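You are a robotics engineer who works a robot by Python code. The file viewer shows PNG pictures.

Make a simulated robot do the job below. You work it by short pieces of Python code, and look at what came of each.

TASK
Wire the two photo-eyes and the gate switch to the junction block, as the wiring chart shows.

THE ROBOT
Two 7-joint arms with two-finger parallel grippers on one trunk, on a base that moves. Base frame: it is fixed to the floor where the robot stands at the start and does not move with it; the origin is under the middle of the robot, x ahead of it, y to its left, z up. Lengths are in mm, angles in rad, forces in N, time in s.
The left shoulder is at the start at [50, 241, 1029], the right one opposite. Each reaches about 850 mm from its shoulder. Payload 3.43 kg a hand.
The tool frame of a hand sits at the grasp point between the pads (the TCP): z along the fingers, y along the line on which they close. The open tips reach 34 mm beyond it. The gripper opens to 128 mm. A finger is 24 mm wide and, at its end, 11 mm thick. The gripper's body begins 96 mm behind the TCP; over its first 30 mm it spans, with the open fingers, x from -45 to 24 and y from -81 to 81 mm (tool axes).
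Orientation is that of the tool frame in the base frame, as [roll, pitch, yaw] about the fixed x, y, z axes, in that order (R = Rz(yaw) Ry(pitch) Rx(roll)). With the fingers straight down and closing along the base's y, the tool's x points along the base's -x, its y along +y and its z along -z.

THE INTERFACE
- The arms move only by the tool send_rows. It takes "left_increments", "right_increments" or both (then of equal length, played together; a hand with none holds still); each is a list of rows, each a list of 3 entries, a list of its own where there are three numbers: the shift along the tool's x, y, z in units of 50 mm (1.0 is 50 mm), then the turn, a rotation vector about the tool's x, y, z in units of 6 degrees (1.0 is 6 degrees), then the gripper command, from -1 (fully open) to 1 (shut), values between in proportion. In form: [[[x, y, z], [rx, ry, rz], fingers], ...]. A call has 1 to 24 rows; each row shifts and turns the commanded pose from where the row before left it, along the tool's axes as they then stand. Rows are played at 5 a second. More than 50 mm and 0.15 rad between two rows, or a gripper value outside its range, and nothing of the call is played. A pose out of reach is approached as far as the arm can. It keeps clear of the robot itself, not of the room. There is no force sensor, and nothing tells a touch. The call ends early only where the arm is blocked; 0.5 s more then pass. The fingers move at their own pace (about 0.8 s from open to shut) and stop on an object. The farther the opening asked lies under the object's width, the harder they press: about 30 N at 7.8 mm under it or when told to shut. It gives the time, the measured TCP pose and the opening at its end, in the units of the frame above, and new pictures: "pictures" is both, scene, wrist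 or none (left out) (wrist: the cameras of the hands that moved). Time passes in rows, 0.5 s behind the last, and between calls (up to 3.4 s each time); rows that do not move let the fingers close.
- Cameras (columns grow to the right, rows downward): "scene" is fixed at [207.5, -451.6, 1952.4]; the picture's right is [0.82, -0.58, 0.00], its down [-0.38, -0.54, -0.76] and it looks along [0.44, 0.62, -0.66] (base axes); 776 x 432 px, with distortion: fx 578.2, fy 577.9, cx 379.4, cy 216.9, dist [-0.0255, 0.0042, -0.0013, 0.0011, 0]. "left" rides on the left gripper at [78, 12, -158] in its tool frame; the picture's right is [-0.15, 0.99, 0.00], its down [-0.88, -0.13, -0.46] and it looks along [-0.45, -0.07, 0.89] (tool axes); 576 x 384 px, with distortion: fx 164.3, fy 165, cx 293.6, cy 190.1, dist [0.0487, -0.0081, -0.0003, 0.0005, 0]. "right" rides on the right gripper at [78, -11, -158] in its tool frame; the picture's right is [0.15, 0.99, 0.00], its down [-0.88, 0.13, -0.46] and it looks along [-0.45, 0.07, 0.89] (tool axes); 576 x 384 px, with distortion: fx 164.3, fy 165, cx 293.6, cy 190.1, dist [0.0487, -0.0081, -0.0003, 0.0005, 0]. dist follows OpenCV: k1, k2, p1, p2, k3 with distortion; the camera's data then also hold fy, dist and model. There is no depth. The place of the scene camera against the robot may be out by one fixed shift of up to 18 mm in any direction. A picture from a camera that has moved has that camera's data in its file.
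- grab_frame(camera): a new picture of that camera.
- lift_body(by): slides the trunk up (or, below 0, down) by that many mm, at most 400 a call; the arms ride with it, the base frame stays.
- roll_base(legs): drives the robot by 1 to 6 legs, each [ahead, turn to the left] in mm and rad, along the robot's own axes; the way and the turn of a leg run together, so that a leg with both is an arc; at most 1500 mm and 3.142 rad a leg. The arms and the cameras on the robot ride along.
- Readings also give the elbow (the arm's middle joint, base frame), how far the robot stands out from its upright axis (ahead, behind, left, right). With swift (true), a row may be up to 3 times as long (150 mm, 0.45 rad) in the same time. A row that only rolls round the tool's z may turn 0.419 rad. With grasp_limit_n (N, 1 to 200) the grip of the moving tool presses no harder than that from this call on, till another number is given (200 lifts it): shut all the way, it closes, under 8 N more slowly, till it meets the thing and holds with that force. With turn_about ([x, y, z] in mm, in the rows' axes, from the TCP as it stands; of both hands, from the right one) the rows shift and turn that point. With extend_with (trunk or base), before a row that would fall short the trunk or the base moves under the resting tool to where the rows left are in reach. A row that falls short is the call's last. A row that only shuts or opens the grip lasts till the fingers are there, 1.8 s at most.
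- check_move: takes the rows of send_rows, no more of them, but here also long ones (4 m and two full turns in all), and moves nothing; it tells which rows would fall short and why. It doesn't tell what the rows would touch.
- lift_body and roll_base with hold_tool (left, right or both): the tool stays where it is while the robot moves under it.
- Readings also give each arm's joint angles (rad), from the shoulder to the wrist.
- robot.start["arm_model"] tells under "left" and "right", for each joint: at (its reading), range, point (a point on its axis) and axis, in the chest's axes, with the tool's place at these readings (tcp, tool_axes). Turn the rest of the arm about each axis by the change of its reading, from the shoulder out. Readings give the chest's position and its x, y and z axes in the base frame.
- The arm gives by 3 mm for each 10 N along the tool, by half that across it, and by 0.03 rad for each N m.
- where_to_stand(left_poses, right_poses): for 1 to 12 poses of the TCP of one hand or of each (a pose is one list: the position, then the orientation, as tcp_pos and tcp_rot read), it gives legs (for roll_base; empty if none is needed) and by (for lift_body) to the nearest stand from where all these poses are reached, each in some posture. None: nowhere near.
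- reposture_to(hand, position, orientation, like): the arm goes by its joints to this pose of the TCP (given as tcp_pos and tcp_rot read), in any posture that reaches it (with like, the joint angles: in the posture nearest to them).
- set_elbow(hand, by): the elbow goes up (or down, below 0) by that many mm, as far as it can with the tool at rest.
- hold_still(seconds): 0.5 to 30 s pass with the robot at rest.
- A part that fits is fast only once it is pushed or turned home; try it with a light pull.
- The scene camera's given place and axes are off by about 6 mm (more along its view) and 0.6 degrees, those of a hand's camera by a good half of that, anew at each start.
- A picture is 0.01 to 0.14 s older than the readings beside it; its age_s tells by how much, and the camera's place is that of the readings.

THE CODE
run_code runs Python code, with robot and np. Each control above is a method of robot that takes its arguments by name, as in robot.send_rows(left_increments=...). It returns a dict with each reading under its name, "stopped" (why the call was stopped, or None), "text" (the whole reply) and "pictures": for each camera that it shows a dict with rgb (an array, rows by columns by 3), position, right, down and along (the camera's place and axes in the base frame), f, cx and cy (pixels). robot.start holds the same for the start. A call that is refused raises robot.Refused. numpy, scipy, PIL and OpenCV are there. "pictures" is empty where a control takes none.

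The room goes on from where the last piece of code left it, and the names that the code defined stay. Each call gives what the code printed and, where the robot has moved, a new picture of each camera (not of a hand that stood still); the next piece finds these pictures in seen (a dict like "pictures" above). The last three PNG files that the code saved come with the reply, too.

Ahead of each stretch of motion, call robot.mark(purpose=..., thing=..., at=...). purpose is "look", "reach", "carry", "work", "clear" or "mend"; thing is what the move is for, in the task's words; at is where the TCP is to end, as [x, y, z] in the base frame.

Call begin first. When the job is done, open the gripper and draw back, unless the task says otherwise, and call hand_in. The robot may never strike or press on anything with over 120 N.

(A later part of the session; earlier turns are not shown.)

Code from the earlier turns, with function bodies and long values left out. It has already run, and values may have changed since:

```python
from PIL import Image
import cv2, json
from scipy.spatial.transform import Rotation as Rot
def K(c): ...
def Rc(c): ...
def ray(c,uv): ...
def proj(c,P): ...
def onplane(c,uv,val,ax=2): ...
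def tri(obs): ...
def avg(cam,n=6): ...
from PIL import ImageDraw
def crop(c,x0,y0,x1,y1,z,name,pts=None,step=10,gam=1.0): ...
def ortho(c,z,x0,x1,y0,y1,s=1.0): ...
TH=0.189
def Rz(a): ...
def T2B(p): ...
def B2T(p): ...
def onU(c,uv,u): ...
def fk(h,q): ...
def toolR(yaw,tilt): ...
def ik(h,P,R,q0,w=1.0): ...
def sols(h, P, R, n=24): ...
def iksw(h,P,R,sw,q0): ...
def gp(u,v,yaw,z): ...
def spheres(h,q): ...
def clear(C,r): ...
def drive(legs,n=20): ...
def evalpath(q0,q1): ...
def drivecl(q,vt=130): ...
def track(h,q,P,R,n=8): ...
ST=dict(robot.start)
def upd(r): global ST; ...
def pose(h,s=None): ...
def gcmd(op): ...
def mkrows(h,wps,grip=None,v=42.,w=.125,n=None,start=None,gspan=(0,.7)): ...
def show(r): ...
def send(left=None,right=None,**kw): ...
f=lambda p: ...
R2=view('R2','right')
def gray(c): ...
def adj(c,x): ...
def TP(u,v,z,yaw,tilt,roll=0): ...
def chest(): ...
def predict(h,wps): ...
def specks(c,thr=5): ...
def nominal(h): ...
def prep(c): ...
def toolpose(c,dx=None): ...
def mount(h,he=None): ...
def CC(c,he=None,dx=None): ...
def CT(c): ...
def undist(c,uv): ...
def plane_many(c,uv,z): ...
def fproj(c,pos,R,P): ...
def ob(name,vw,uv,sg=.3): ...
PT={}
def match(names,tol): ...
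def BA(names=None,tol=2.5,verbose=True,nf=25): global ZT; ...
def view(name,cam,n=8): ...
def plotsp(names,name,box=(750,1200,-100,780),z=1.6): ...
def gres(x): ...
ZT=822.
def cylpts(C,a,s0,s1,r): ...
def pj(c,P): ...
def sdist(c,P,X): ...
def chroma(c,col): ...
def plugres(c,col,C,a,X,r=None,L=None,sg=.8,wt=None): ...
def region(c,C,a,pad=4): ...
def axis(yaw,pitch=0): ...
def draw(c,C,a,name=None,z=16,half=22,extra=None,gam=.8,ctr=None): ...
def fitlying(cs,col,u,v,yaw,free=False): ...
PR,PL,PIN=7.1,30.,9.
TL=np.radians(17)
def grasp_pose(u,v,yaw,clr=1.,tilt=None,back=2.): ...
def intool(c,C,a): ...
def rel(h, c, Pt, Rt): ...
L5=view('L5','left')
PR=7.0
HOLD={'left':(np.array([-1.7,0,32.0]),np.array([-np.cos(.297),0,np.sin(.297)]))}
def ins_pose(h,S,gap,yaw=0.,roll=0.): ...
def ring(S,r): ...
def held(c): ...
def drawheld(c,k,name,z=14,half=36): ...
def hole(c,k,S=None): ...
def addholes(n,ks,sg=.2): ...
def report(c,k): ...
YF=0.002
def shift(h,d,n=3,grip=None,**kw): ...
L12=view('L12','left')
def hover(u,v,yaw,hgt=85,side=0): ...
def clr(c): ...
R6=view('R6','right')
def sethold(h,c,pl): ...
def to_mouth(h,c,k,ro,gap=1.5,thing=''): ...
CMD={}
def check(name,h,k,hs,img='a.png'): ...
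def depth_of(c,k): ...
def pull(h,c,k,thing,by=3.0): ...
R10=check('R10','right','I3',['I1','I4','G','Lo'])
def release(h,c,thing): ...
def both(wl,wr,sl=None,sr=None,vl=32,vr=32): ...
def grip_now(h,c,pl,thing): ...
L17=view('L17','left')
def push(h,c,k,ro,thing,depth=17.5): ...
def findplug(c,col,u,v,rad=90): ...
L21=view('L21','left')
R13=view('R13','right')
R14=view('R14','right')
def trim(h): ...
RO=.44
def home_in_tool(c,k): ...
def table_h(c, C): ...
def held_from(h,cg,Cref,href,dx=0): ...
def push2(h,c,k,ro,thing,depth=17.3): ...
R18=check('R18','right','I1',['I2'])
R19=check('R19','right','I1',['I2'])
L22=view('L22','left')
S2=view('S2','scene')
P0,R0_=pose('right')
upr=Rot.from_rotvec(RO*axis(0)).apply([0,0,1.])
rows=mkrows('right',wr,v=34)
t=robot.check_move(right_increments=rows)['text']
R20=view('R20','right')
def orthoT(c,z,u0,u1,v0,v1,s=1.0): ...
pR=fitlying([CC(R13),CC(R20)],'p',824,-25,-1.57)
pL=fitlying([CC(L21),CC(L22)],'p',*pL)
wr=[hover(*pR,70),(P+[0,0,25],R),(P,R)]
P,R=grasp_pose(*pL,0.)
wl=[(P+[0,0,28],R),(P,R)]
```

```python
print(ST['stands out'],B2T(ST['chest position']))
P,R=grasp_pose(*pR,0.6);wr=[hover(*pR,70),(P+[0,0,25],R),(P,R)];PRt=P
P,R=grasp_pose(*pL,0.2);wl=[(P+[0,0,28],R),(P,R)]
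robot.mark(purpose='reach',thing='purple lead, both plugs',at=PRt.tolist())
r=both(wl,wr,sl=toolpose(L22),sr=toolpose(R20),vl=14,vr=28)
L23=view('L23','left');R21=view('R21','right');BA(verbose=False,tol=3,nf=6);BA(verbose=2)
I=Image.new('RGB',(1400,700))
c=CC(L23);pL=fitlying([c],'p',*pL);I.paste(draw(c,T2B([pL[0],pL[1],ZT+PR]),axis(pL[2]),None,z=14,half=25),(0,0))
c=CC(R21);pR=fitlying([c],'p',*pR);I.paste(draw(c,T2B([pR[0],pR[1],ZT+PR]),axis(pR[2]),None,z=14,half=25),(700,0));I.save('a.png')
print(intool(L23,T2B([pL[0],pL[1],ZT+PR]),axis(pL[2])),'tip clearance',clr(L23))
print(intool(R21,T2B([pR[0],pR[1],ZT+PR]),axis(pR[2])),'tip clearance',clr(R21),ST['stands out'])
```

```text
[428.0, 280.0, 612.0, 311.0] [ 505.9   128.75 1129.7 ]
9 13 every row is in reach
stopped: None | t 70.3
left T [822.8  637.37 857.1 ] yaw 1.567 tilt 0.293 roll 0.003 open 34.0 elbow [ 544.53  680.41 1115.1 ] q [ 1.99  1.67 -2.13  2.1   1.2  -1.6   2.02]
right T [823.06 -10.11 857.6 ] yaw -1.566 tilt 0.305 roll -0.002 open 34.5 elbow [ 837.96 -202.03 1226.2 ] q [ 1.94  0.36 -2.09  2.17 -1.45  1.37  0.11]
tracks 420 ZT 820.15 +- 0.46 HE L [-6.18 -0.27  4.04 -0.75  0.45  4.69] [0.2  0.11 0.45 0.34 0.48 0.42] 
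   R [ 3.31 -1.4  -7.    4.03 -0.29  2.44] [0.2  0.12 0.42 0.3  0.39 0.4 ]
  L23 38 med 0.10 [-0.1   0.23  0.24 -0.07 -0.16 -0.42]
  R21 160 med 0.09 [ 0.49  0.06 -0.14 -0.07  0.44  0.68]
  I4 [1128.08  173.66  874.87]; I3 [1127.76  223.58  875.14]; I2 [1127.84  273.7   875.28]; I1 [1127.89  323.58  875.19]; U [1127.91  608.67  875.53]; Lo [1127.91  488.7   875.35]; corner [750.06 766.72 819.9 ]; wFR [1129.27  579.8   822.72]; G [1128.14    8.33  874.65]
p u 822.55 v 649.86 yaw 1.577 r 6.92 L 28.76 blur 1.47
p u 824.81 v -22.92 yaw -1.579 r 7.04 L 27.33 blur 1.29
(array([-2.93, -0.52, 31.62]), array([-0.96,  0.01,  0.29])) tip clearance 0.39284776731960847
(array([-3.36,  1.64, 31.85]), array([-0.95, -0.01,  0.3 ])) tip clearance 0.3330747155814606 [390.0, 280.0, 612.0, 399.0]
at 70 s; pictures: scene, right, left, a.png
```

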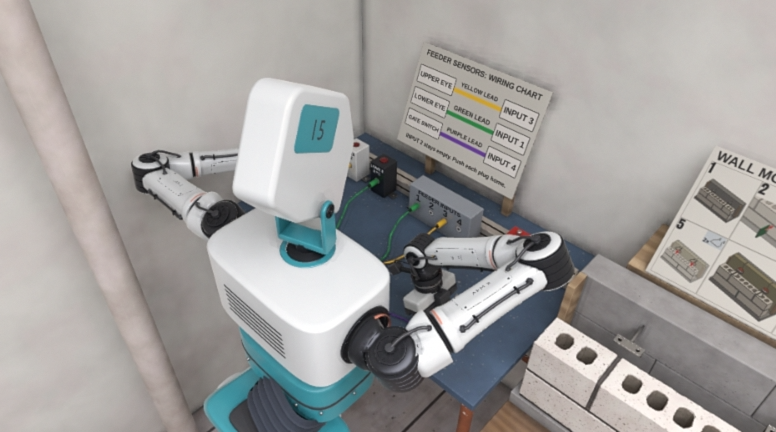

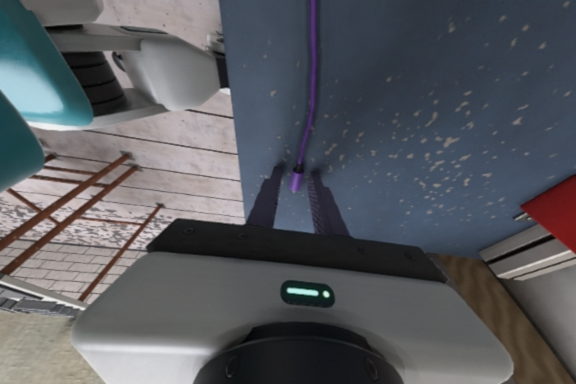

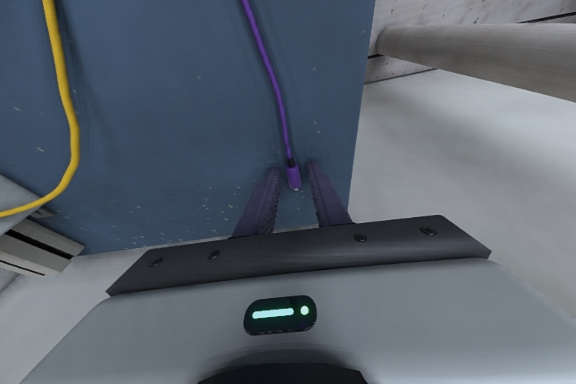

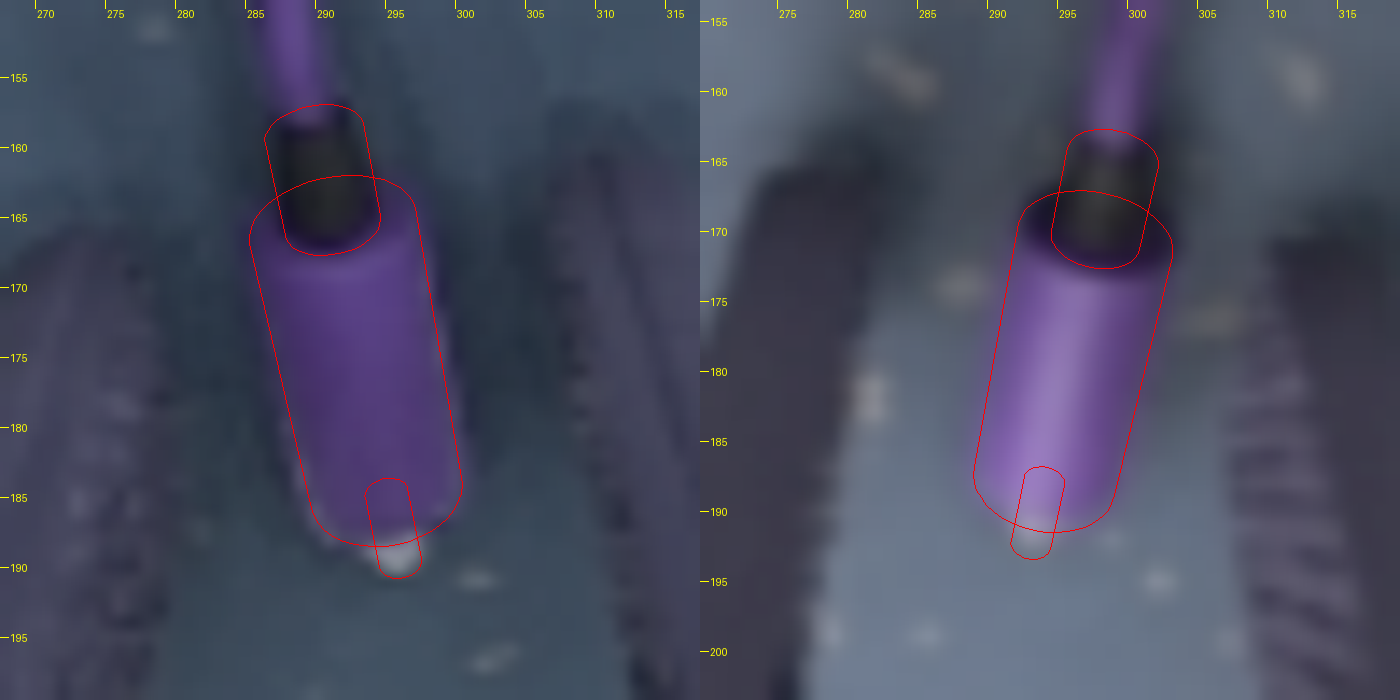

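```python
robot.mark(purpose='reach',thing='purple lead, both plugs (grip)',at=toolpose(L23)[0].tolist())
r=send(left=[[[0,0,0],[0,0,0],1.0]],right=[[[0,0,0],[0,0,0],1.0]])
L24=view('L24','left');R22=view('R22','right');BA(verbose=2)
def rehold():
    C=home_in_tool(L12,'U');held_from('left',L24,C,table_h(L5,C),DXH['left'])
    C=home_in_tool(R10,'I3');held_from('right',R22,C,table_h(R6,C),DXH['right'])
DXH={'left':0,'right':0};rehold()
I=Image.new('RGB',(1400,1400))
for i,c in enumerate((L24,R22)):
    C,a=held(c);I.paste(draw(CC(c),C,a,None,z=16,half=21),(700*i,0))
for i,(c,ch,k) in enumerate(((L5,L12,'U'),(R6,R10,'I3'))):
    P,R=toolpose(c);I.paste(draw(CC(c),P+R@home_in_tool(ch,k),R@HOLD[c['cam']][1],None,z=16,half=21),(700*i,700))
I.save('a.png')
P,R=ins_pose('left',PT['I4'],12,YF);P0,R0_=toolpose(L24)
wl=[(P0+T2B([2,-14,38]),TP(0,0,0,1.45,TL)[1]),TP(880,480,950,.85,TL),TP(975,290,955,.25,TL),TP(1045,185,920,.02,TL),(P+T2B([-10,0,1]),R),(P,R)]
predict('left',wl+[ins_pose('left',PT['I4'],-18,YF)])
rows=mkrows('left',wl,start=(P0,R0_),v=32);print(len(rows),robot.check_move(left_increments=rows+[[(R.T@axis(0)*.6).tolist(),[0,0,0],1.]])['text'])
```

```text
stopped: None | t 71.0
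left T [822.72 637.48 857.  ] yaw 1.567 tilt 0.293 roll 0.003 open 13.3 elbow [ 544.53  680.41 1115.1 ] q [ 1.99  1.67 -2.13  2.1   1.2  -1.6   2.02]
right T [822.96 -10.09 857.7 ] yaw -1.566 tilt 0.305 roll -0.002 open 13.1 elbow [ 837.96 -202.03 1226.2 ] q [ 1.94  0.36 -2.09  2.17 -1.45  1.37  0.11]
tracks 425 ZT 820.14 +- 0.46 HE L [-6.19 -0.27  4.04 -0.72  0.45  4.7 ] [0.19 0.11 0.45 0.33 0.46 0.41] 
   R [ 3.31 -1.38 -7.    4.1  -0.26  2.46] [0.2  0.12 0.42 0.28 0.37 0.39]
  L24 38 med 0.09 [-0.09  0.23  0.23 -0.07 -0.14 -0.25]
  R22 162 med 0.09 [ 0.38  0.05 -0.14  0.13  0.44  0.86]
  I4 [1128.08  173.65  874.86]; I3 [1127.75  223.57  875.14]; I2 [1127.83  273.7   875.28]; I1 [1127.89  323.58  875.18]; U [1127.92  608.67  875.53]; Lo [1127.91  488.69  875.34]; corner [750.07 766.72 819.9 ]; wFR [1129.28  579.79  822.72]; G [1128.13    8.31  874.65]
hold [-1.86 -0.06 30.25] [-0.96  0.    0.29]
hold [-1.84 -0.32 30.53] [-0.95  0.    0.3 ]
  pred [ 2.05  1.68 -2.05  2.17  1.25 -1.7   1.92] 0.0 elbow [ 542.18  680.23 1114.13]
  pred [ 2.09  1.29 -1.97  2.29  1.46 -1.63  1.81] 0.0 elbow [ 646.94  663.25 1175.12]
  pred [ 1.95  0.67 -1.85  1.97  1.53 -1.41  1.54] 0.0 elbow [ 792.86  547.99 1219.17]
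  pred [ 1.81  0.32 -1.83  1.56  1.51 -1.29  1.27] 0.0 elbow [ 847.17  450.88 1194.71]
  pred [ 1.76  0.25 -1.84  1.41  1.51 -1.27  1.18] 0.0 elbow [ 854.77  430.1  1180.99]
  pred [ 1.75  0.23 -1.83  1.36  1.52 -1.26  1.15] 0.0 elbow [ 856.15  425.26 1178.25]
  pred [ 1.72  0.18 -1.82  1.19  1.54 -1.26  1.04] 0.0 elbow [ 859.85  408.27 1170.76]
20 every row is in reach
at 71 s; pictures: scene, right, left, a.png
```

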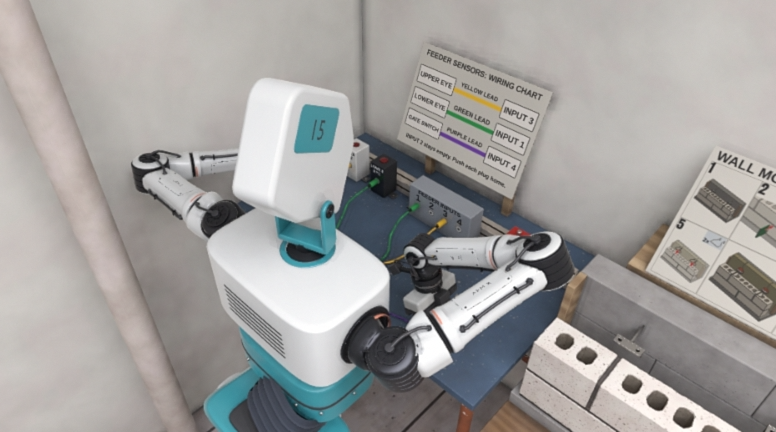

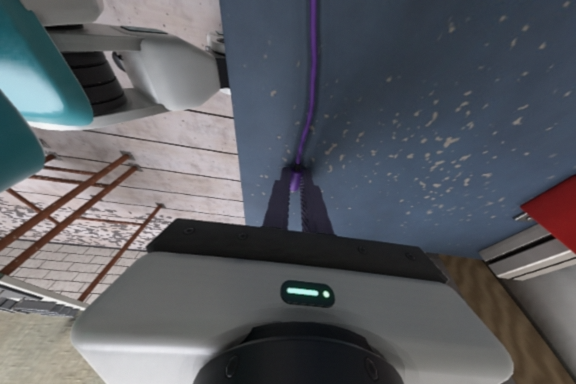

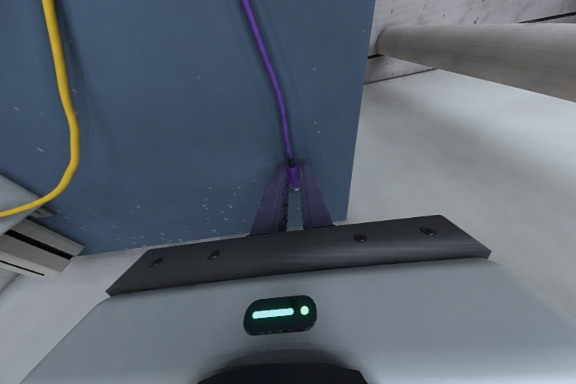

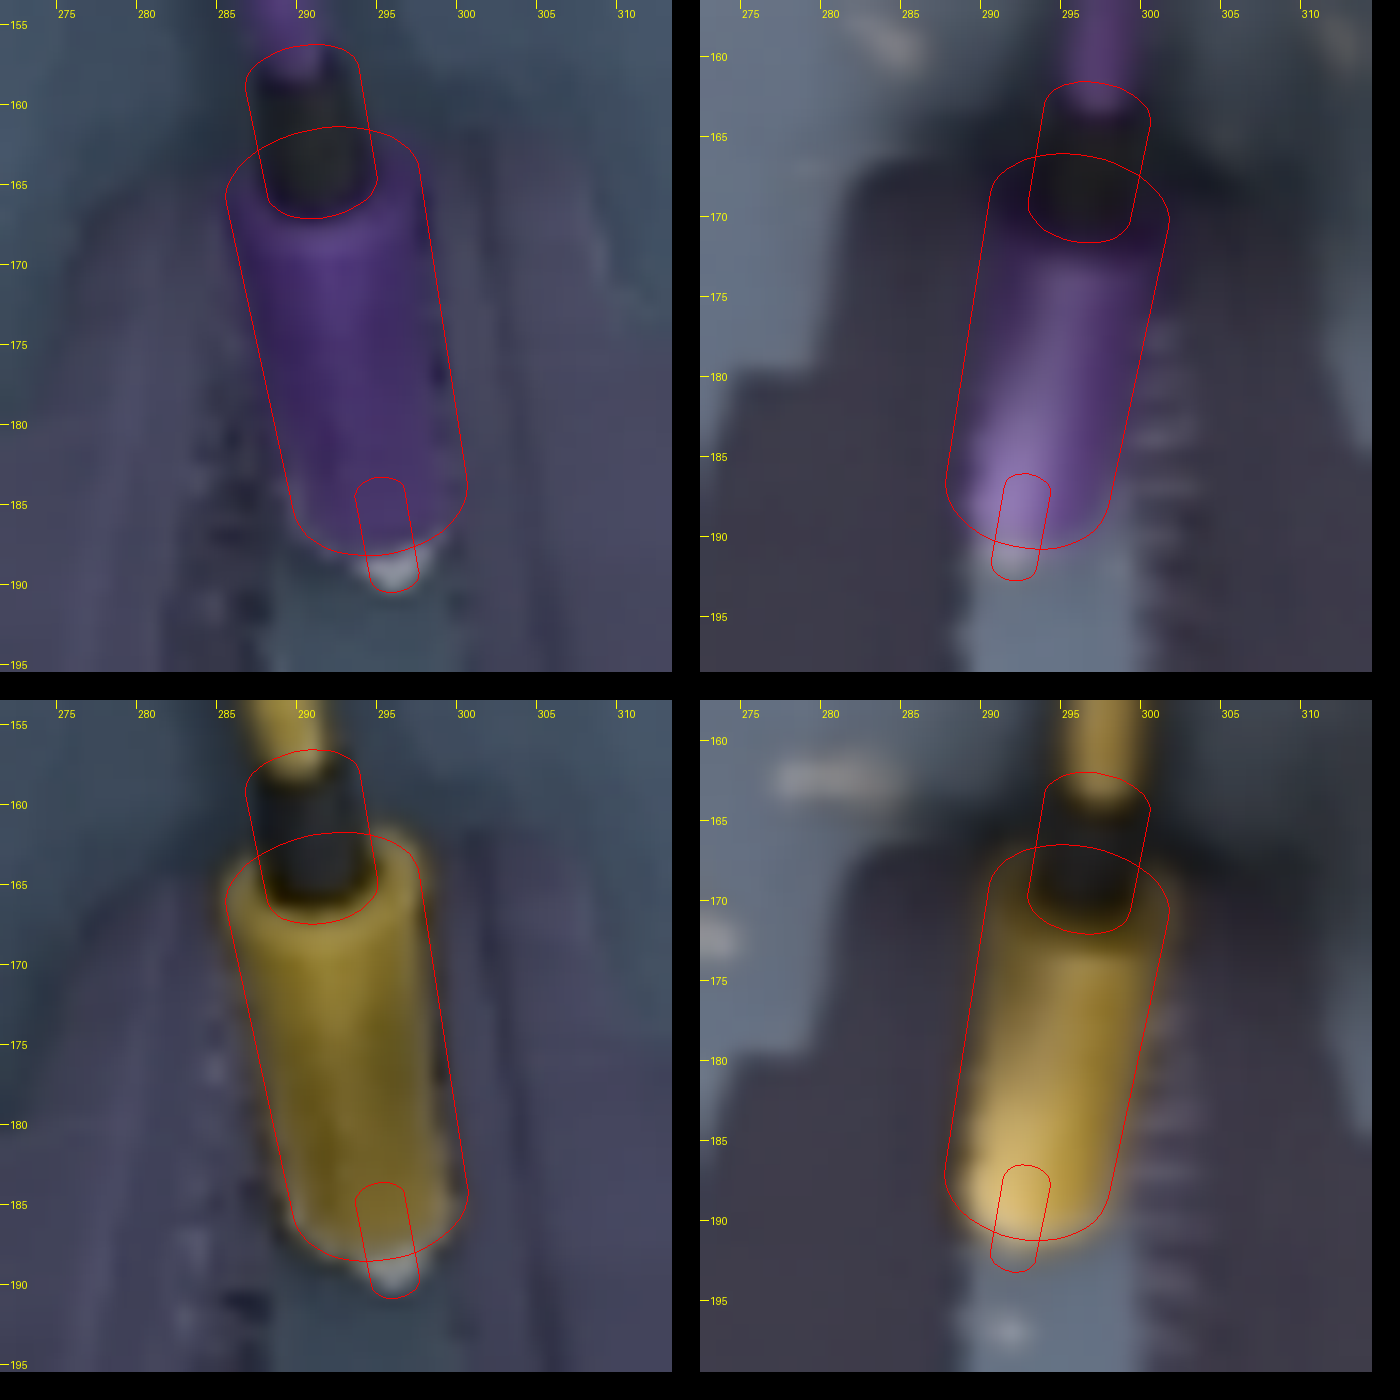

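```python
ROL,ROR=-.05,.10
P,R=ins_pose('left',PT['I4'],12,YF,ROL);P0,R0_=toolpose(L24)
wl=[(P0+T2B([2,-16,38]),TP(0,0,0,1.45,TL)[1]),TP(880,480,950,.85,TL),TP(975,290,955,.25,TL,ROL),TP(1045,188,920,.02,TL,ROL),(P+T2B([-10,0,1]),R),(P,R)]
P2,R2_=ins_pose('right',PT['G'],12,YF,ROR);P0r,R0r=toolpose(R22)
wr=[(P0r+T2B([3,3,32]),TP(0,0,0,-1.35,TL)[1]),TP(900,-12,925,-.65,TL,.04),TP(1000,-5,920,-.15,TL,ROR),(P2+T2B([-12,0,1]),R2_),(P2,R2_)]
rl=mkrows('left',wl,start=(P0,R0_),v=32);rr=mkrows('right',wr,start=(P0r,R0r),v=32,n=len(rl));print(len(rl),len(rr));predict('right',wr)
t=robot.check_move(left_increments=rl+[[(R.T@axis(0)*.6).tolist(),[0,0,0],1.]],right_increments=rr+[[(R2_.T@axis(0)*.6).tolist(),[0,0,0],1.]])['text'];print(t)
assert t=='every row is in reach'
robot.mark(purpose='carry',thing='purple lead to INPUT 4 (left hand) and the GATE SWITCH (right hand)',at=P.tolist())
r=send(left=rl,right=rr)
L25=view('L25','left');R23=view('R23','right');BA(verbose=False,tol=3,nf=6);addholes('L25',['I2','I4']);BA(verbose=2);rehold();report(L25,'I4');report(R23,'G')
I=Image.new('RGB',(1400,700));I.paste(drawheld(L25,'I4',None,z=14,half=25),(0,0));I.paste(drawheld(R23,'G',None,z=14,half=25),(700,0));I.save('a.png')
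```

```text
20 20
  pred [ 2.    0.38 -2.03  2.22 -1.43  1.4  -0.07] 0.0 elbow [ 828.53 -209.88 1245.37]
  pred [ 2.07  0.55 -2.01  2.2  -1.58  1.34 -0.9 ] 0.0 elbow [ 802.25 -257.28 1253.89]
  pred [ 1.97  0.63 -2.01  1.92 -1.62  1.14 -1.68] 0.0 elbow [ 802.33 -278.08 1224.07]
  pred [ 1.86  0.53 -1.98  1.61 -1.55  1.07 -2.04] 0.0 elbow [ 825.37 -251.6  1201.62]
  pred [ 1.85  0.51 -1.98  1.55 -1.54  1.07 -2.08] 0.0 elbow [ 829.06 -245.92 1198.48]
every row is in reach
stopped: None | t 75.5
left T [1081.32  172.82  902.1 ] yaw 0.018 tilt 0.291 roll -0.051 open 13.3 elbow [ 855.67  434.48 1170.3 ] q [ 1.72  0.28 -1.81  1.39  1.51 -1.23  1.15]
right T [1081.89    4.93  902.3 ] yaw -0.032 tilt 0.307 roll 0.105 open 13.1 elbow [ 828.3  -245.08 1195.9 ] q [ 1.83  0.52 -1.95  1.55 -1.55  1.08 -2.08]
L25 I2 [376.55 190.06] [ 0.02 -0.05] 0.85
L25 I4 [298.56 197.36] [ 0.27 -0.05] 0.85
tracks 442 ZT 820.26 +- 0.46 HE L [-6.29 -0.2   3.9  -0.63  0.78  4.75] [0.19 0.11 0.44 0.31 0.43 0.39] 
   R [ 3.23 -1.38 -7.13  4.08 -0.39  2.42] [0.2  0.11 0.42 0.27 0.35 0.38]
  L25 140 med 0.11 [-0.62  1.12 -0.28 -0.32  0.76 -1.46]
  R23 139 med 0.10 [-0.08  0.45 -0.17 -0.05 -0.33 -0.36]
  I4 [1127.78  173.65  875.37]; I3 [1127.83  223.47  875.26]; I2 [1127.9   273.62  875.39]; I1 [1127.95  323.53  875.3 ]; U [1127.94  608.7   875.66]; Lo [1127.95  488.71  875.46]; corner [750.06 766.7  819.96]; wFR [1129.35  579.86  822.7 ]; G [1128.18    8.18  874.82]
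hold [-1.91 -0.01 30.09] [-0.96  0.    0.29]
hold [-1.98 -0.32 30.48] [-0.95  0.    0.3 ]
tip - socket (u,v,z): [-12.62  -1.22  -2.53] axis [1000.      0.08   -2.9 ]
tip - socket (u,v,z): [-10.88   0.29  -0.3 ] axis [999.99   0.54   3.53]
at 75 s; pictures: scene, right, left, a.png
```

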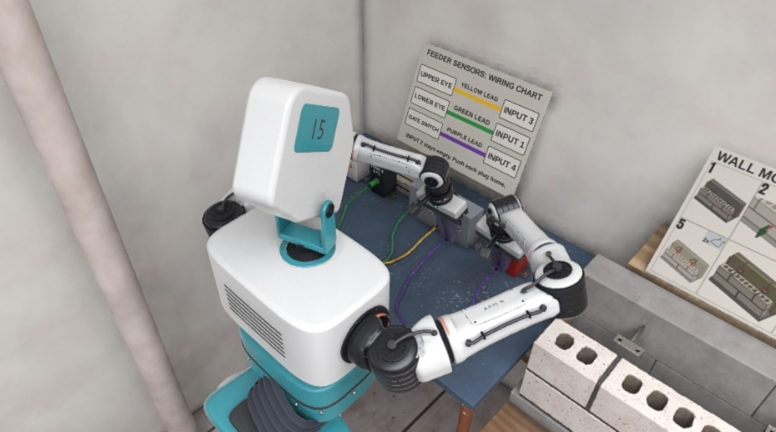

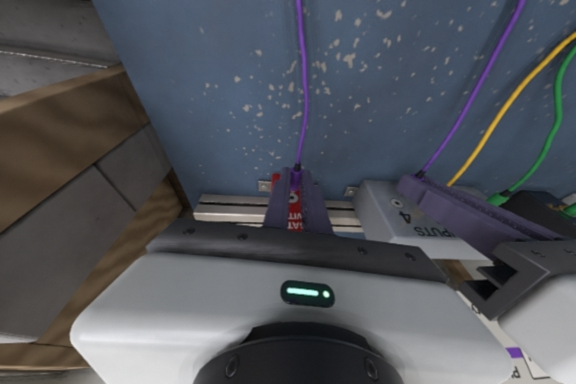

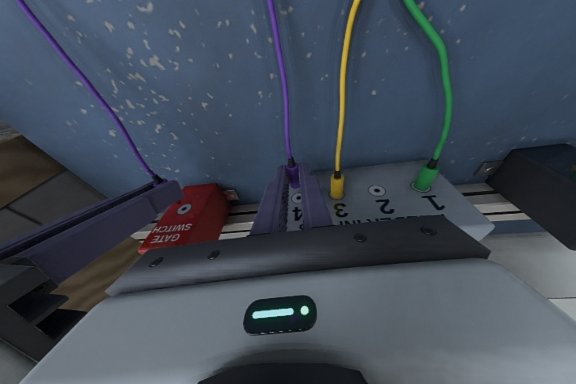

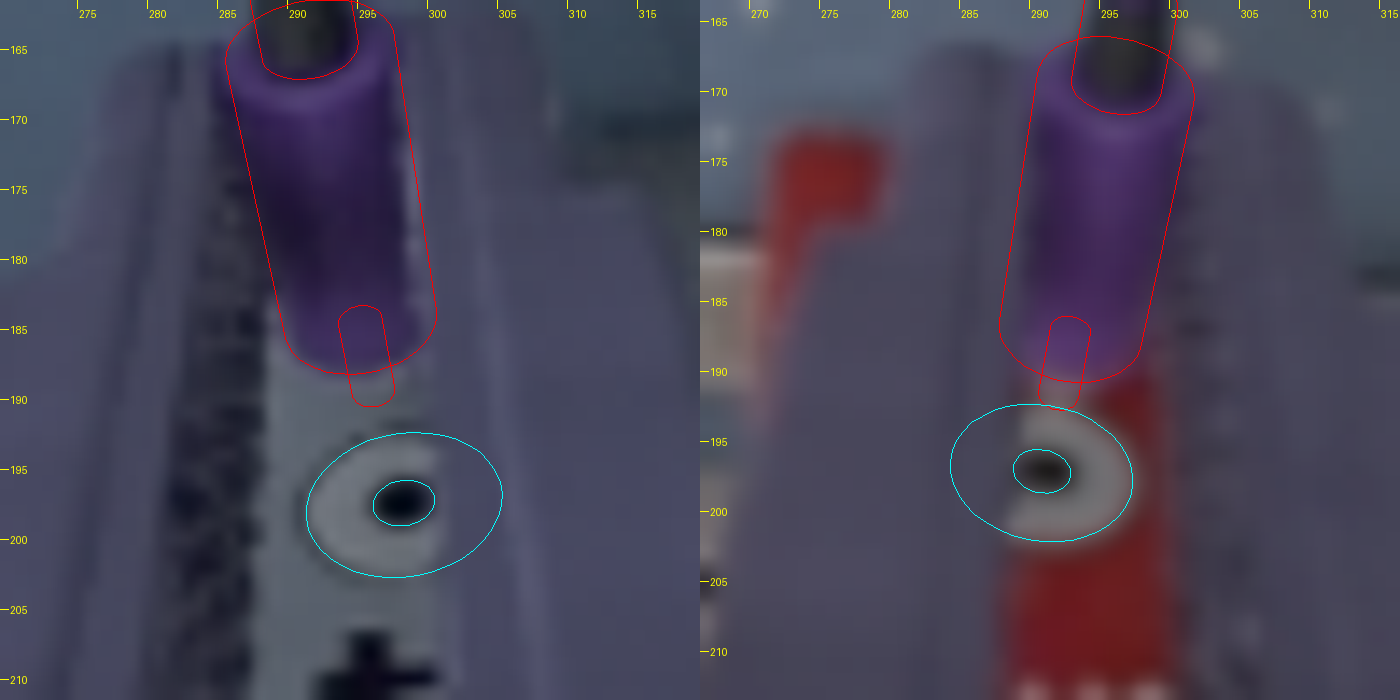

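```python
addholes('L25',['G']);addholes('R23',['I4']);ob('G','R23',(291.25,197.1),.2);ob('I4','L25',(298.2,197.35),.2)
BA(verbose=2);rehold();report(L25,'I4');report(R23,'G')
def mouth_rows(h,c,k,ro,gap=2.):
    P,R=ins_pose(h,PT[k],gap,YF,ro);return mkrows(h,[(P-3*axis(0),R),(P,R)],start=toolpose(c),v=5,n=3),P
rl,P=mouth_rows('left',L25,'I4',ROL);rr,_=mouth_rows('right',R23,'G',ROR)
robot.mark(purpose='carry',thing='purple plugs into INPUT 4 and the GATE SWITCH socket',at=P.tolist())
r=send(left=rl,right=rr)
def check2(nl,nr):
    a=view(nl,'left');b=view(nr,'right');BA(verbose=False,tol=3,nf=6);addholes(nl,['I2']);BA(verbose=2);rehold();report(a,'I4');report(b,'G')
    I=Image.new('RGB',(1400,700));I.paste(drawheld(a,'I4',None,z=14,half=25),(0,0));I.paste(drawheld(b,'G',None,z=14,half=25),(700,0));I.save('a.png');return a,b
L26,R24=check2('L26','R24')
```

```text
L25 G [183.66 208.44] [-0.17  0.03] 0.85
R23 I4 [396.82 202.72] [ 0.02 -0.02] 0.66
tracks 442 ZT 820.26 +- 0.46 HE L [-6.29 -0.2   3.9  -0.61  0.8   4.75] [0.19 0.11 0.44 0.31 0.43 0.39] 
   R [ 3.24 -1.38 -7.13  4.08 -0.41  2.42] [0.2  0.11 0.42 0.27 0.35 0.38]
  L25 141 med 0.11 [-0.62  1.14 -0.28 -0.39  0.84 -1.43]
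  R23 141 med 0.10 [-0.08  0.45 -0.16 -0.06 -0.33 -0.37]
  I4 [1127.74  173.61  875.4 ]; I3 [1127.83  223.46  875.25]; I2 [1127.9   273.62  875.39]; I1 [1127.95  323.53  875.3 ]; U [1127.93  608.7   875.66]; Lo [1127.94  488.71  875.46]; corner [750.08 766.69 819.97]; wFR [1129.35  579.85  822.72]; G [1127.92    8.5   875.11]
hold [-1.91 -0.01 30.09] [-0.96  0.    0.29]
hold [-1.99 -0.33 30.49] [-0.95  0.    0.3 ]
tip - socket (u,v,z): [-12.58  -1.16  -2.55] axis [1000.      0.11   -3.  ]
tip - socket (u,v,z): [-10.61  -0.05  -0.6 ] axis [999.99   0.54   3.54]
stopped: None | t 76.4
left T [1092.5   175.88  904.4 ] yaw 0.016 tilt 0.298 roll -0.044 open 13.3 elbow [ 855.12  434.28 1178.9 ] q [ 1.74  0.25 -1.84  1.33  1.54 -1.21  1.11]
right T [1089.71    3.74  903.6 ] yaw -0.032 tilt 0.298 roll 0.100 open 13.1 elbow [ 832.82 -242.79 1195.9 ] q [ 1.83  0.5  -1.97  1.51 -1.52  1.07 -2.11]
L26 I2 [375.58 181.06] [-0.   -0.09] 0.86
tracks 452 ZT 820.29 +- 0.45 HE L [-6.3  -0.2   3.9  -0.54  1.01  4.72] [0.19 0.1  0.44 0.3  0.41 0.38] 
   R [ 3.24 -1.37 -7.12  4.08 -0.57  2.32] [0.19 0.11 0.42 0.26 0.34 0.36]
  L26 128 med 0.08 [-0.72 -0.34 -0.22 -0.68  0.68 -1.05]
  R24 140 med 0.10 [ 0.22  0.23 -0.66 -0.05 -0.91  0.01]
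  I4 [1127.77  173.61  875.44]; I3 [1127.87  223.45  875.28]; I2 [1127.92  273.63  875.4 ]; I1 [1127.97  323.54  875.31]; U [1127.9   608.68  875.69]; Lo [1127.92  488.71  875.48]; corner [750.06 766.67 819.92]; wFR [1129.35  579.86  822.68]; G [1127.97    8.49  875.16]
hold [-1.86 -0.02 30.02] [-0.96  0.    0.29]
hold [-2.01 -0.32 30.53] [-0.95  0.    0.3 ]
tip - socket (u,v,z): [-0.51  0.93  0.74] axis [1000.      1.17    2.79]
tip - socket (u,v,z): [-2.87 -1.28 -1.11] axis [999.99   0.39  -3.91]
at 76 s; pictures: scene, right, left, a.png
```

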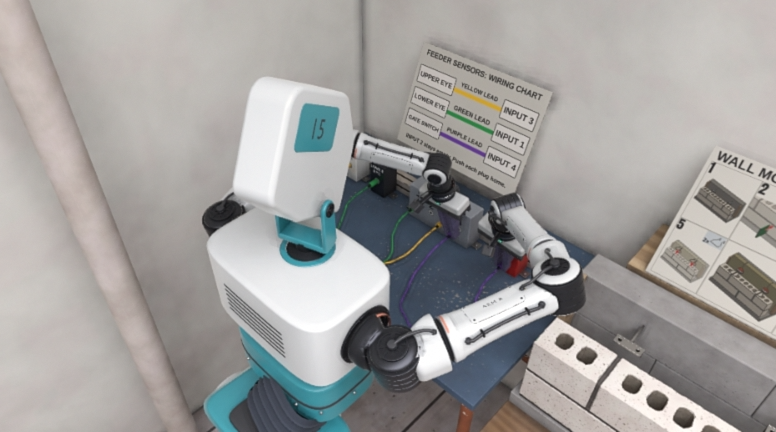

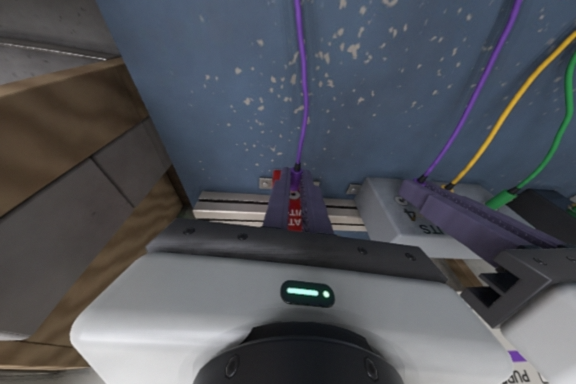

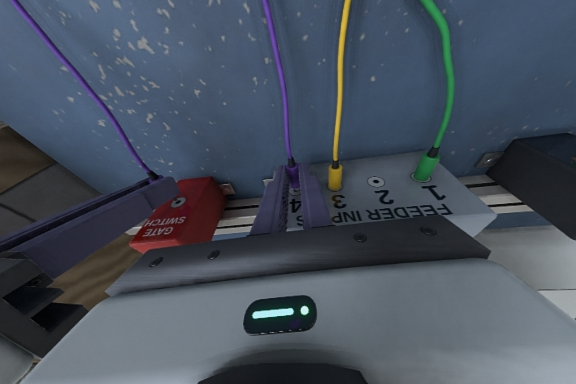

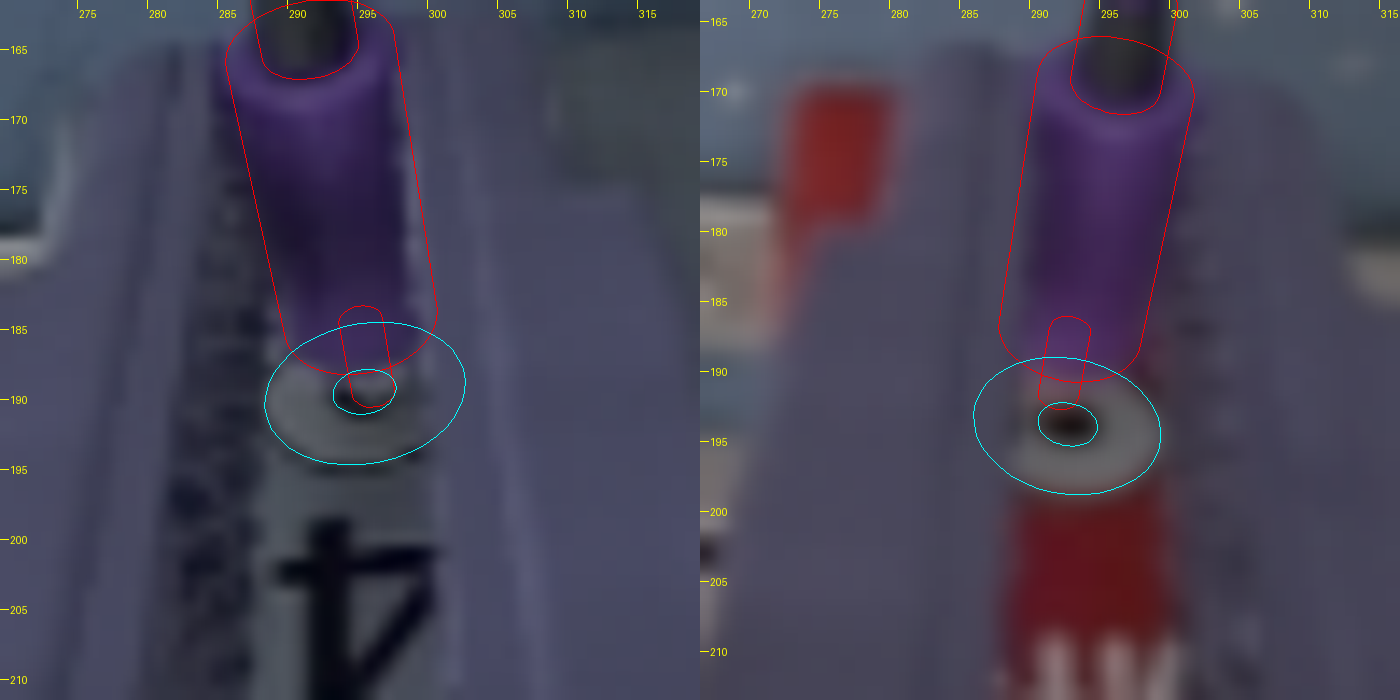

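```python
def push3(h,c,k,ro,thing,depth=18.,gain=.8):
    C,a=held(c);e=B2T(C+a*(PL/2+PIN)-PT[k]);P,R=toolpose(c)
    robot.mark(purpose='work',thing=thing,at=ins_pose(h,PT[k],-10.3,YF,ro)[0].tolist())
    row=lambda d:[(R.T@T2B(d)/50).tolist(),[0,0,0],1.0]
    d0=max(0,-1.2-e[0]);rows=[row([d0,-gain*e[1],-gain*e[2]]),row([1.5-e[0]-d0,0,0])]+[row([(depth-1.5)/4,0,0])]*4
    CMD[h]=depth;return send(**{h:rows})
r=push3('left',L26,'I4',ROL,'push the purple plug home in INPUT 4')
L27,R25=check2('L27','R25')
```

```text
stopped: None | t 77.8
left T [1102.27  175.33  903.2 ] yaw 0.013 tilt 0.277 roll -0.041 open 13.3 elbow [ 858.06  422.   1173.7 ] q [ 1.72  0.21 -1.82  1.23  1.57 -1.23  1.04]
right T [1090.25    4.96  904.6 ] yaw -0.029 tilt 0.302 roll 0.099 open 13.1 elbow [ 832.82 -242.79 1195.9 ] q [ 1.83  0.49 -1.97  1.5  -1.52  1.07 -2.11]
L27 I2 [378.26 174.89] [ 0.01 -0.01] 0.85
tracks 453 ZT 820.31 +- 0.45 HE L [-6.31 -0.2   3.86 -0.54  1.06  4.72] [0.18 0.1  0.44 0.29 0.4  0.36] 
   R [ 3.26 -1.39 -7.14  3.99 -0.64  2.31] [0.19 0.11 0.41 0.26 0.33 0.35]
  L27 123 med 0.08 [ 0.1  -0.08  0.58 -0.41  0.32 -0.24]
  R25 140 med 0.10 [-0.19 -0.16  0.13  0.99 -0.11 -0.06]
  I4 [1127.75  173.61  875.47]; I3 [1127.87  223.45  875.29]; I2 [1127.92  273.63  875.41]; I1 [1127.96  323.54  875.33]; U [1127.9   608.68  875.71]; Lo [1127.92  488.72  875.5 ]; corner [750.04 766.67 819.93]; wFR [1129.35  579.88  822.67]; G [1127.96    8.52  875.18]
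hold [-1.87 -0.02 29.98] [-0.96  0.    0.29]
hold [-2.01 -0.32 30.49] [-0.95  0.    0.3 ]
tip - socket (u,v,z): [ 9.43 -0.09 -0.15] axis [999.86   0.48 -16.7 ]
tip - socket (u,v,z): [-3.29 -0.74  0.95] axis [1000.      0.53   -1.29]
at 78 s; pictures: scene, left, a.png
```

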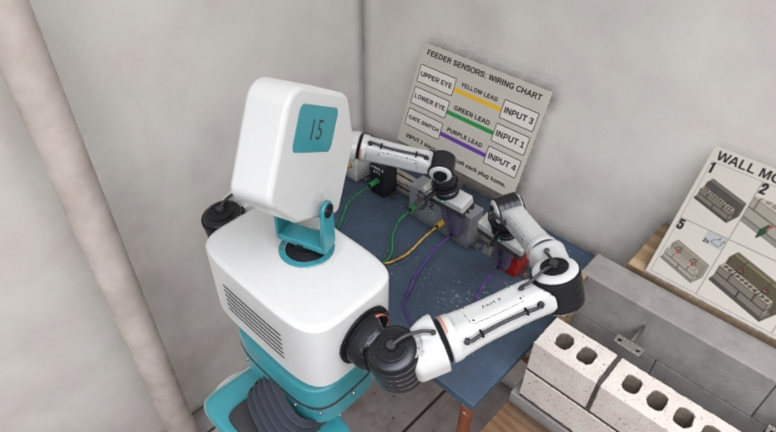

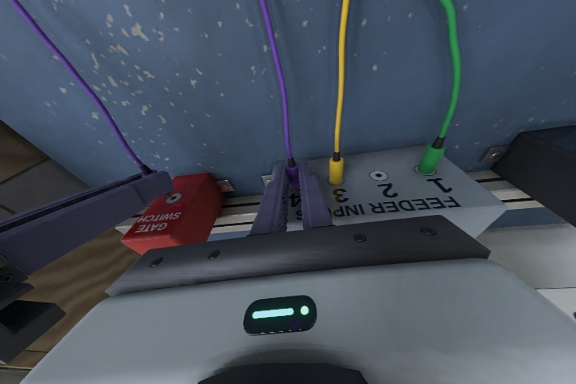

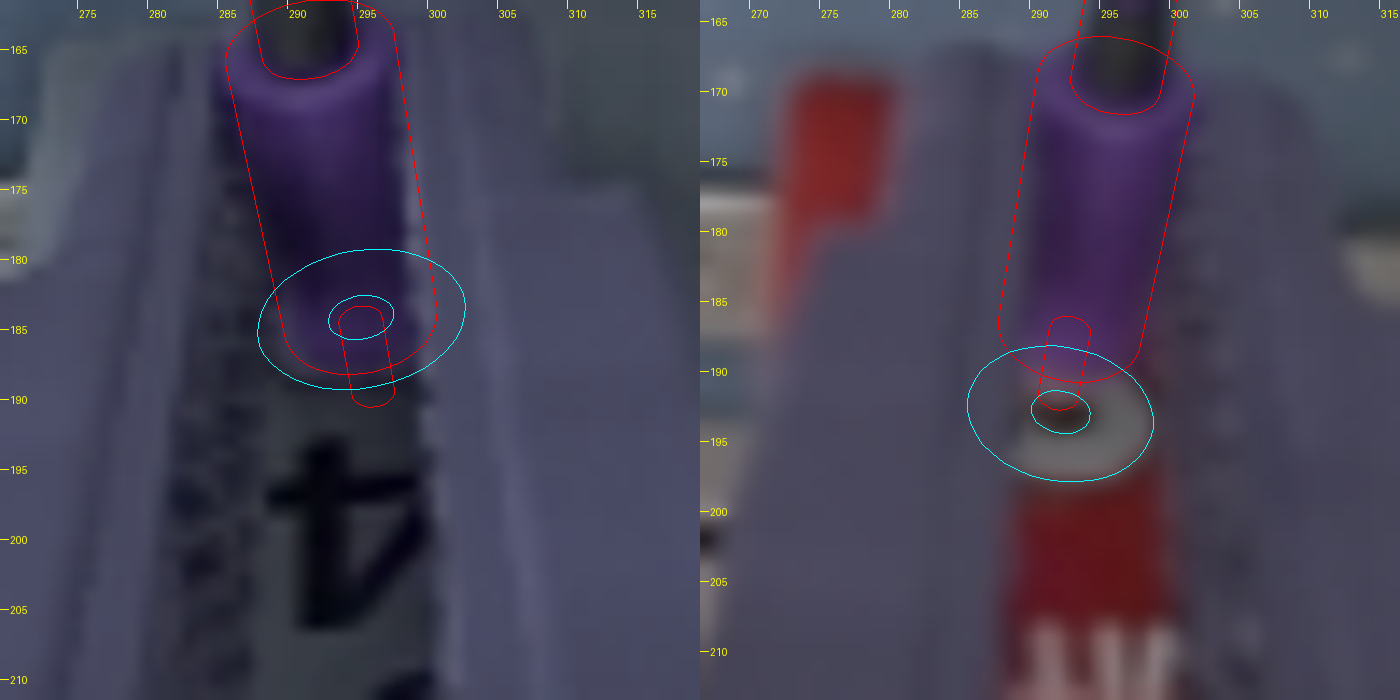

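```python
r=pull('left',L27,'I4','light pull on the purple plug in INPUT 4',3.4)
L28,R26=check2('L28','R26')
```

```text
stopped: None | t 78.7
left T [1101.92  174.58  903.3 ] yaw 0.018 tilt 0.303 roll -0.046 open 13.3 elbow [ 856.98  425.37 1175.3 ] q [ 1.73  0.24 -1.83  1.29  1.53 -1.21  1.09]
right T [1091.18    3.96  902.4 ] yaw -0.030 tilt 0.299 roll 0.102 open 13.1 elbow [ 828.8 -240.9 1197.2] q [ 1.83  0.49 -1.97  1.5  -1.52  1.07 -2.11]
L28 I2 [378.38 175.36] [ 0.02 -0.  ] 0.85
tracks 453 ZT 820.33 +- 0.45 HE L [-6.33 -0.2   3.81 -0.57  1.12  4.76] [0.18 0.1  0.43 0.28 0.39 0.35] 
   R [ 3.23 -1.37 -7.16  4.06 -0.69  2.28] [0.19 0.11 0.41 0.25 0.33 0.35]
  L28 118 med 0.09 [-0.55  0.37  0.05  0.54  0.4  -0.75]
  R26 136 med 0.08 [ 0.27  0.57 -0.25 -0.91 -0.73 -0.06]
  I4 [1127.78  173.57  875.5 ]; I3 [1127.89  223.42  875.31]; I2 [1127.94  273.6   875.44]; I1 [1127.99  323.52  875.35]; U [1127.92  608.68  875.73]; Lo [1127.94  488.71  875.53]; corner [750.04 766.65 819.94]; wFR [1129.37  579.88  822.67]; G [1128.      8.45  875.21]
hold [-1.87 -0.02 29.96] [-0.96  0.    0.29]
hold [-2.06 -0.32 30.5 ] [-0.95  0.    0.3 ]
tip - socket (u,v,z): [ 9.37 -0.04 -0.  ] axis [999.95   2.25  10.09]
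tip - socket (u,v,z): [-1.28 -1.21 -0.83] axis [999.99   0.2   -3.45]
at 79 s; pictures: scene, a.png
```

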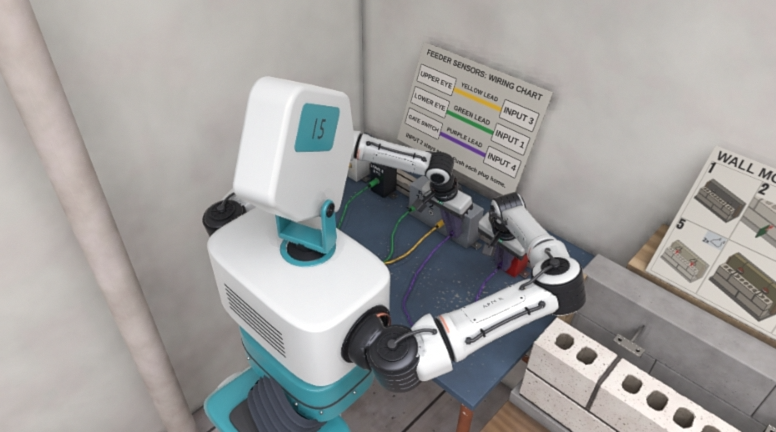

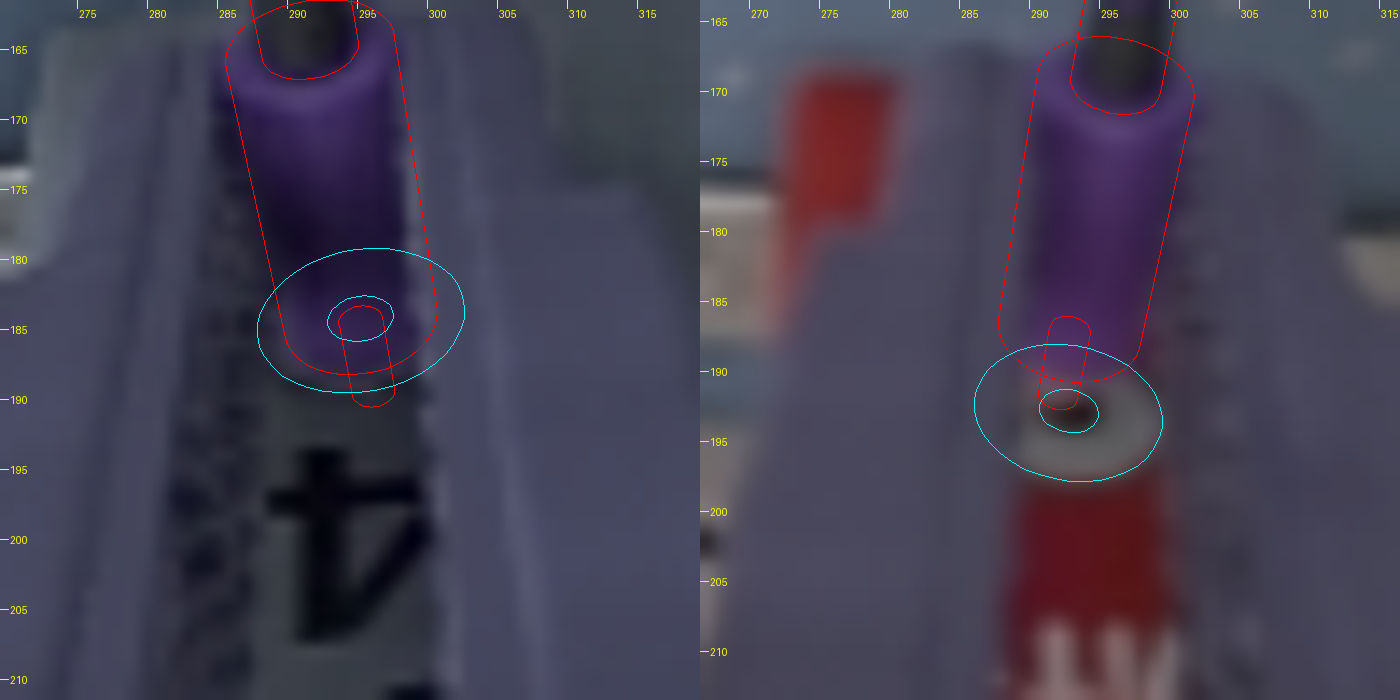

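```python
P0,R0_=toolpose(L28);Pe,Re=TP(960,330,1010,0,TL)
robot.mark(purpose='clear',thing='purple plug in INPUT 4',at=Pe.tolist())
r=send(left=[[[0,0,0],[0,0,0],gcmd(28)]])
P0,R0_=pose('left')
rows=mkrows('left',[(P0+T2B([-8,1,40]),R0_),(Pe,Re)],v=32,grip=-1,gspan=(.4,1));t=robot.check_move(left_increments=rows)['text'];print(t)
assert t=='every row is in reach'
r=send(left=rows)
L29=view('L29','left');R27=check('R27','right','G',[]);rehold();report(R27,'G');crop(L29,130,80,480,250,4,'b.png',step=20)
```

```text
stopped: None | t 79.5
left T [1098.06  174.61  904.7 ] yaw 0.017 tilt 0.293 roll -0.046 open 28.5 elbow [ 856.22  424.6  1172.4 ] q [ 1.73  0.24 -1.83  1.29  1.54 -1.22  1.08]
right T [1091.3     3.53  903.8 ] yaw -0.030 tilt 0.301 roll 0.102 open 13.1 elbow [ 831.82 -241.07 1195.8 ] q [ 1.83  0.49 -1.97  1.5  -1.52  1.07 -2.11]
every row is in reach
stopped: None | t 81.7
left T [ 960.9   329.94 1008.3 ] yaw -0.000 tilt 0.297 roll -0.006 open 128.2 elbow [ 746.29  597.22 1221.2 ] q [ 2.03  0.87 -1.75  2.03  1.64 -1.46  1.15]
right T [1091.28    3.44  903.8 ] yaw -0.030 tilt 0.301 roll 0.102 open 13.1 elbow [ 831.43 -236.72 1194.1 ] q [ 1.84  0.5  -1.97  1.5  -1.52  1.08 -2.12]
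tracks 467 ZT 820.41 +- 0.45 HE L [-6.28 -0.21  3.73 -0.57  0.9   4.77] [0.18 0.1  0.43 0.27 0.37 0.34] 
   R [ 3.24 -1.36 -7.2   4.07 -0.73  2.23] [0.19 0.11 0.41 0.24 0.32 0.34]
  L29 193 med 0.14 [-0.51  0.06  0.45 -0.1  -0.75 -0.4 ]
  R27 141 med 0.08 [-0.28 -0.27 -0.62 -0.48 -0.42 -0.33]
  I4 [1127.76  173.59  875.59]; I3 [1127.87  223.42  875.42]; I2 [1127.91  273.6   875.53]; I1 [1127.96  323.51  875.45]; U [1127.91  608.65  875.81]; Lo [1127.92  488.68  875.62]; corner [750.11 766.53 820.11]; wFR [1129.33  579.81  822.86]; G [1128.     8.5  875.3]
tip - socket (u,v,z): [-2.01 -1.2  -0.29] axis [1000.      0.03   -2.43]
hold [-1.87 -0.02 29.89] [-0.96  0.    0.29]
hold [-2.03 -0.31 30.42] [-0.95  0.    0.3 ]
tip - socket (u,v,z): [-2.06 -1.2  -0.21] axis [1000.      0.02   -2.41]
at 82 s; pictures: scene, left, a.png, b.png
```

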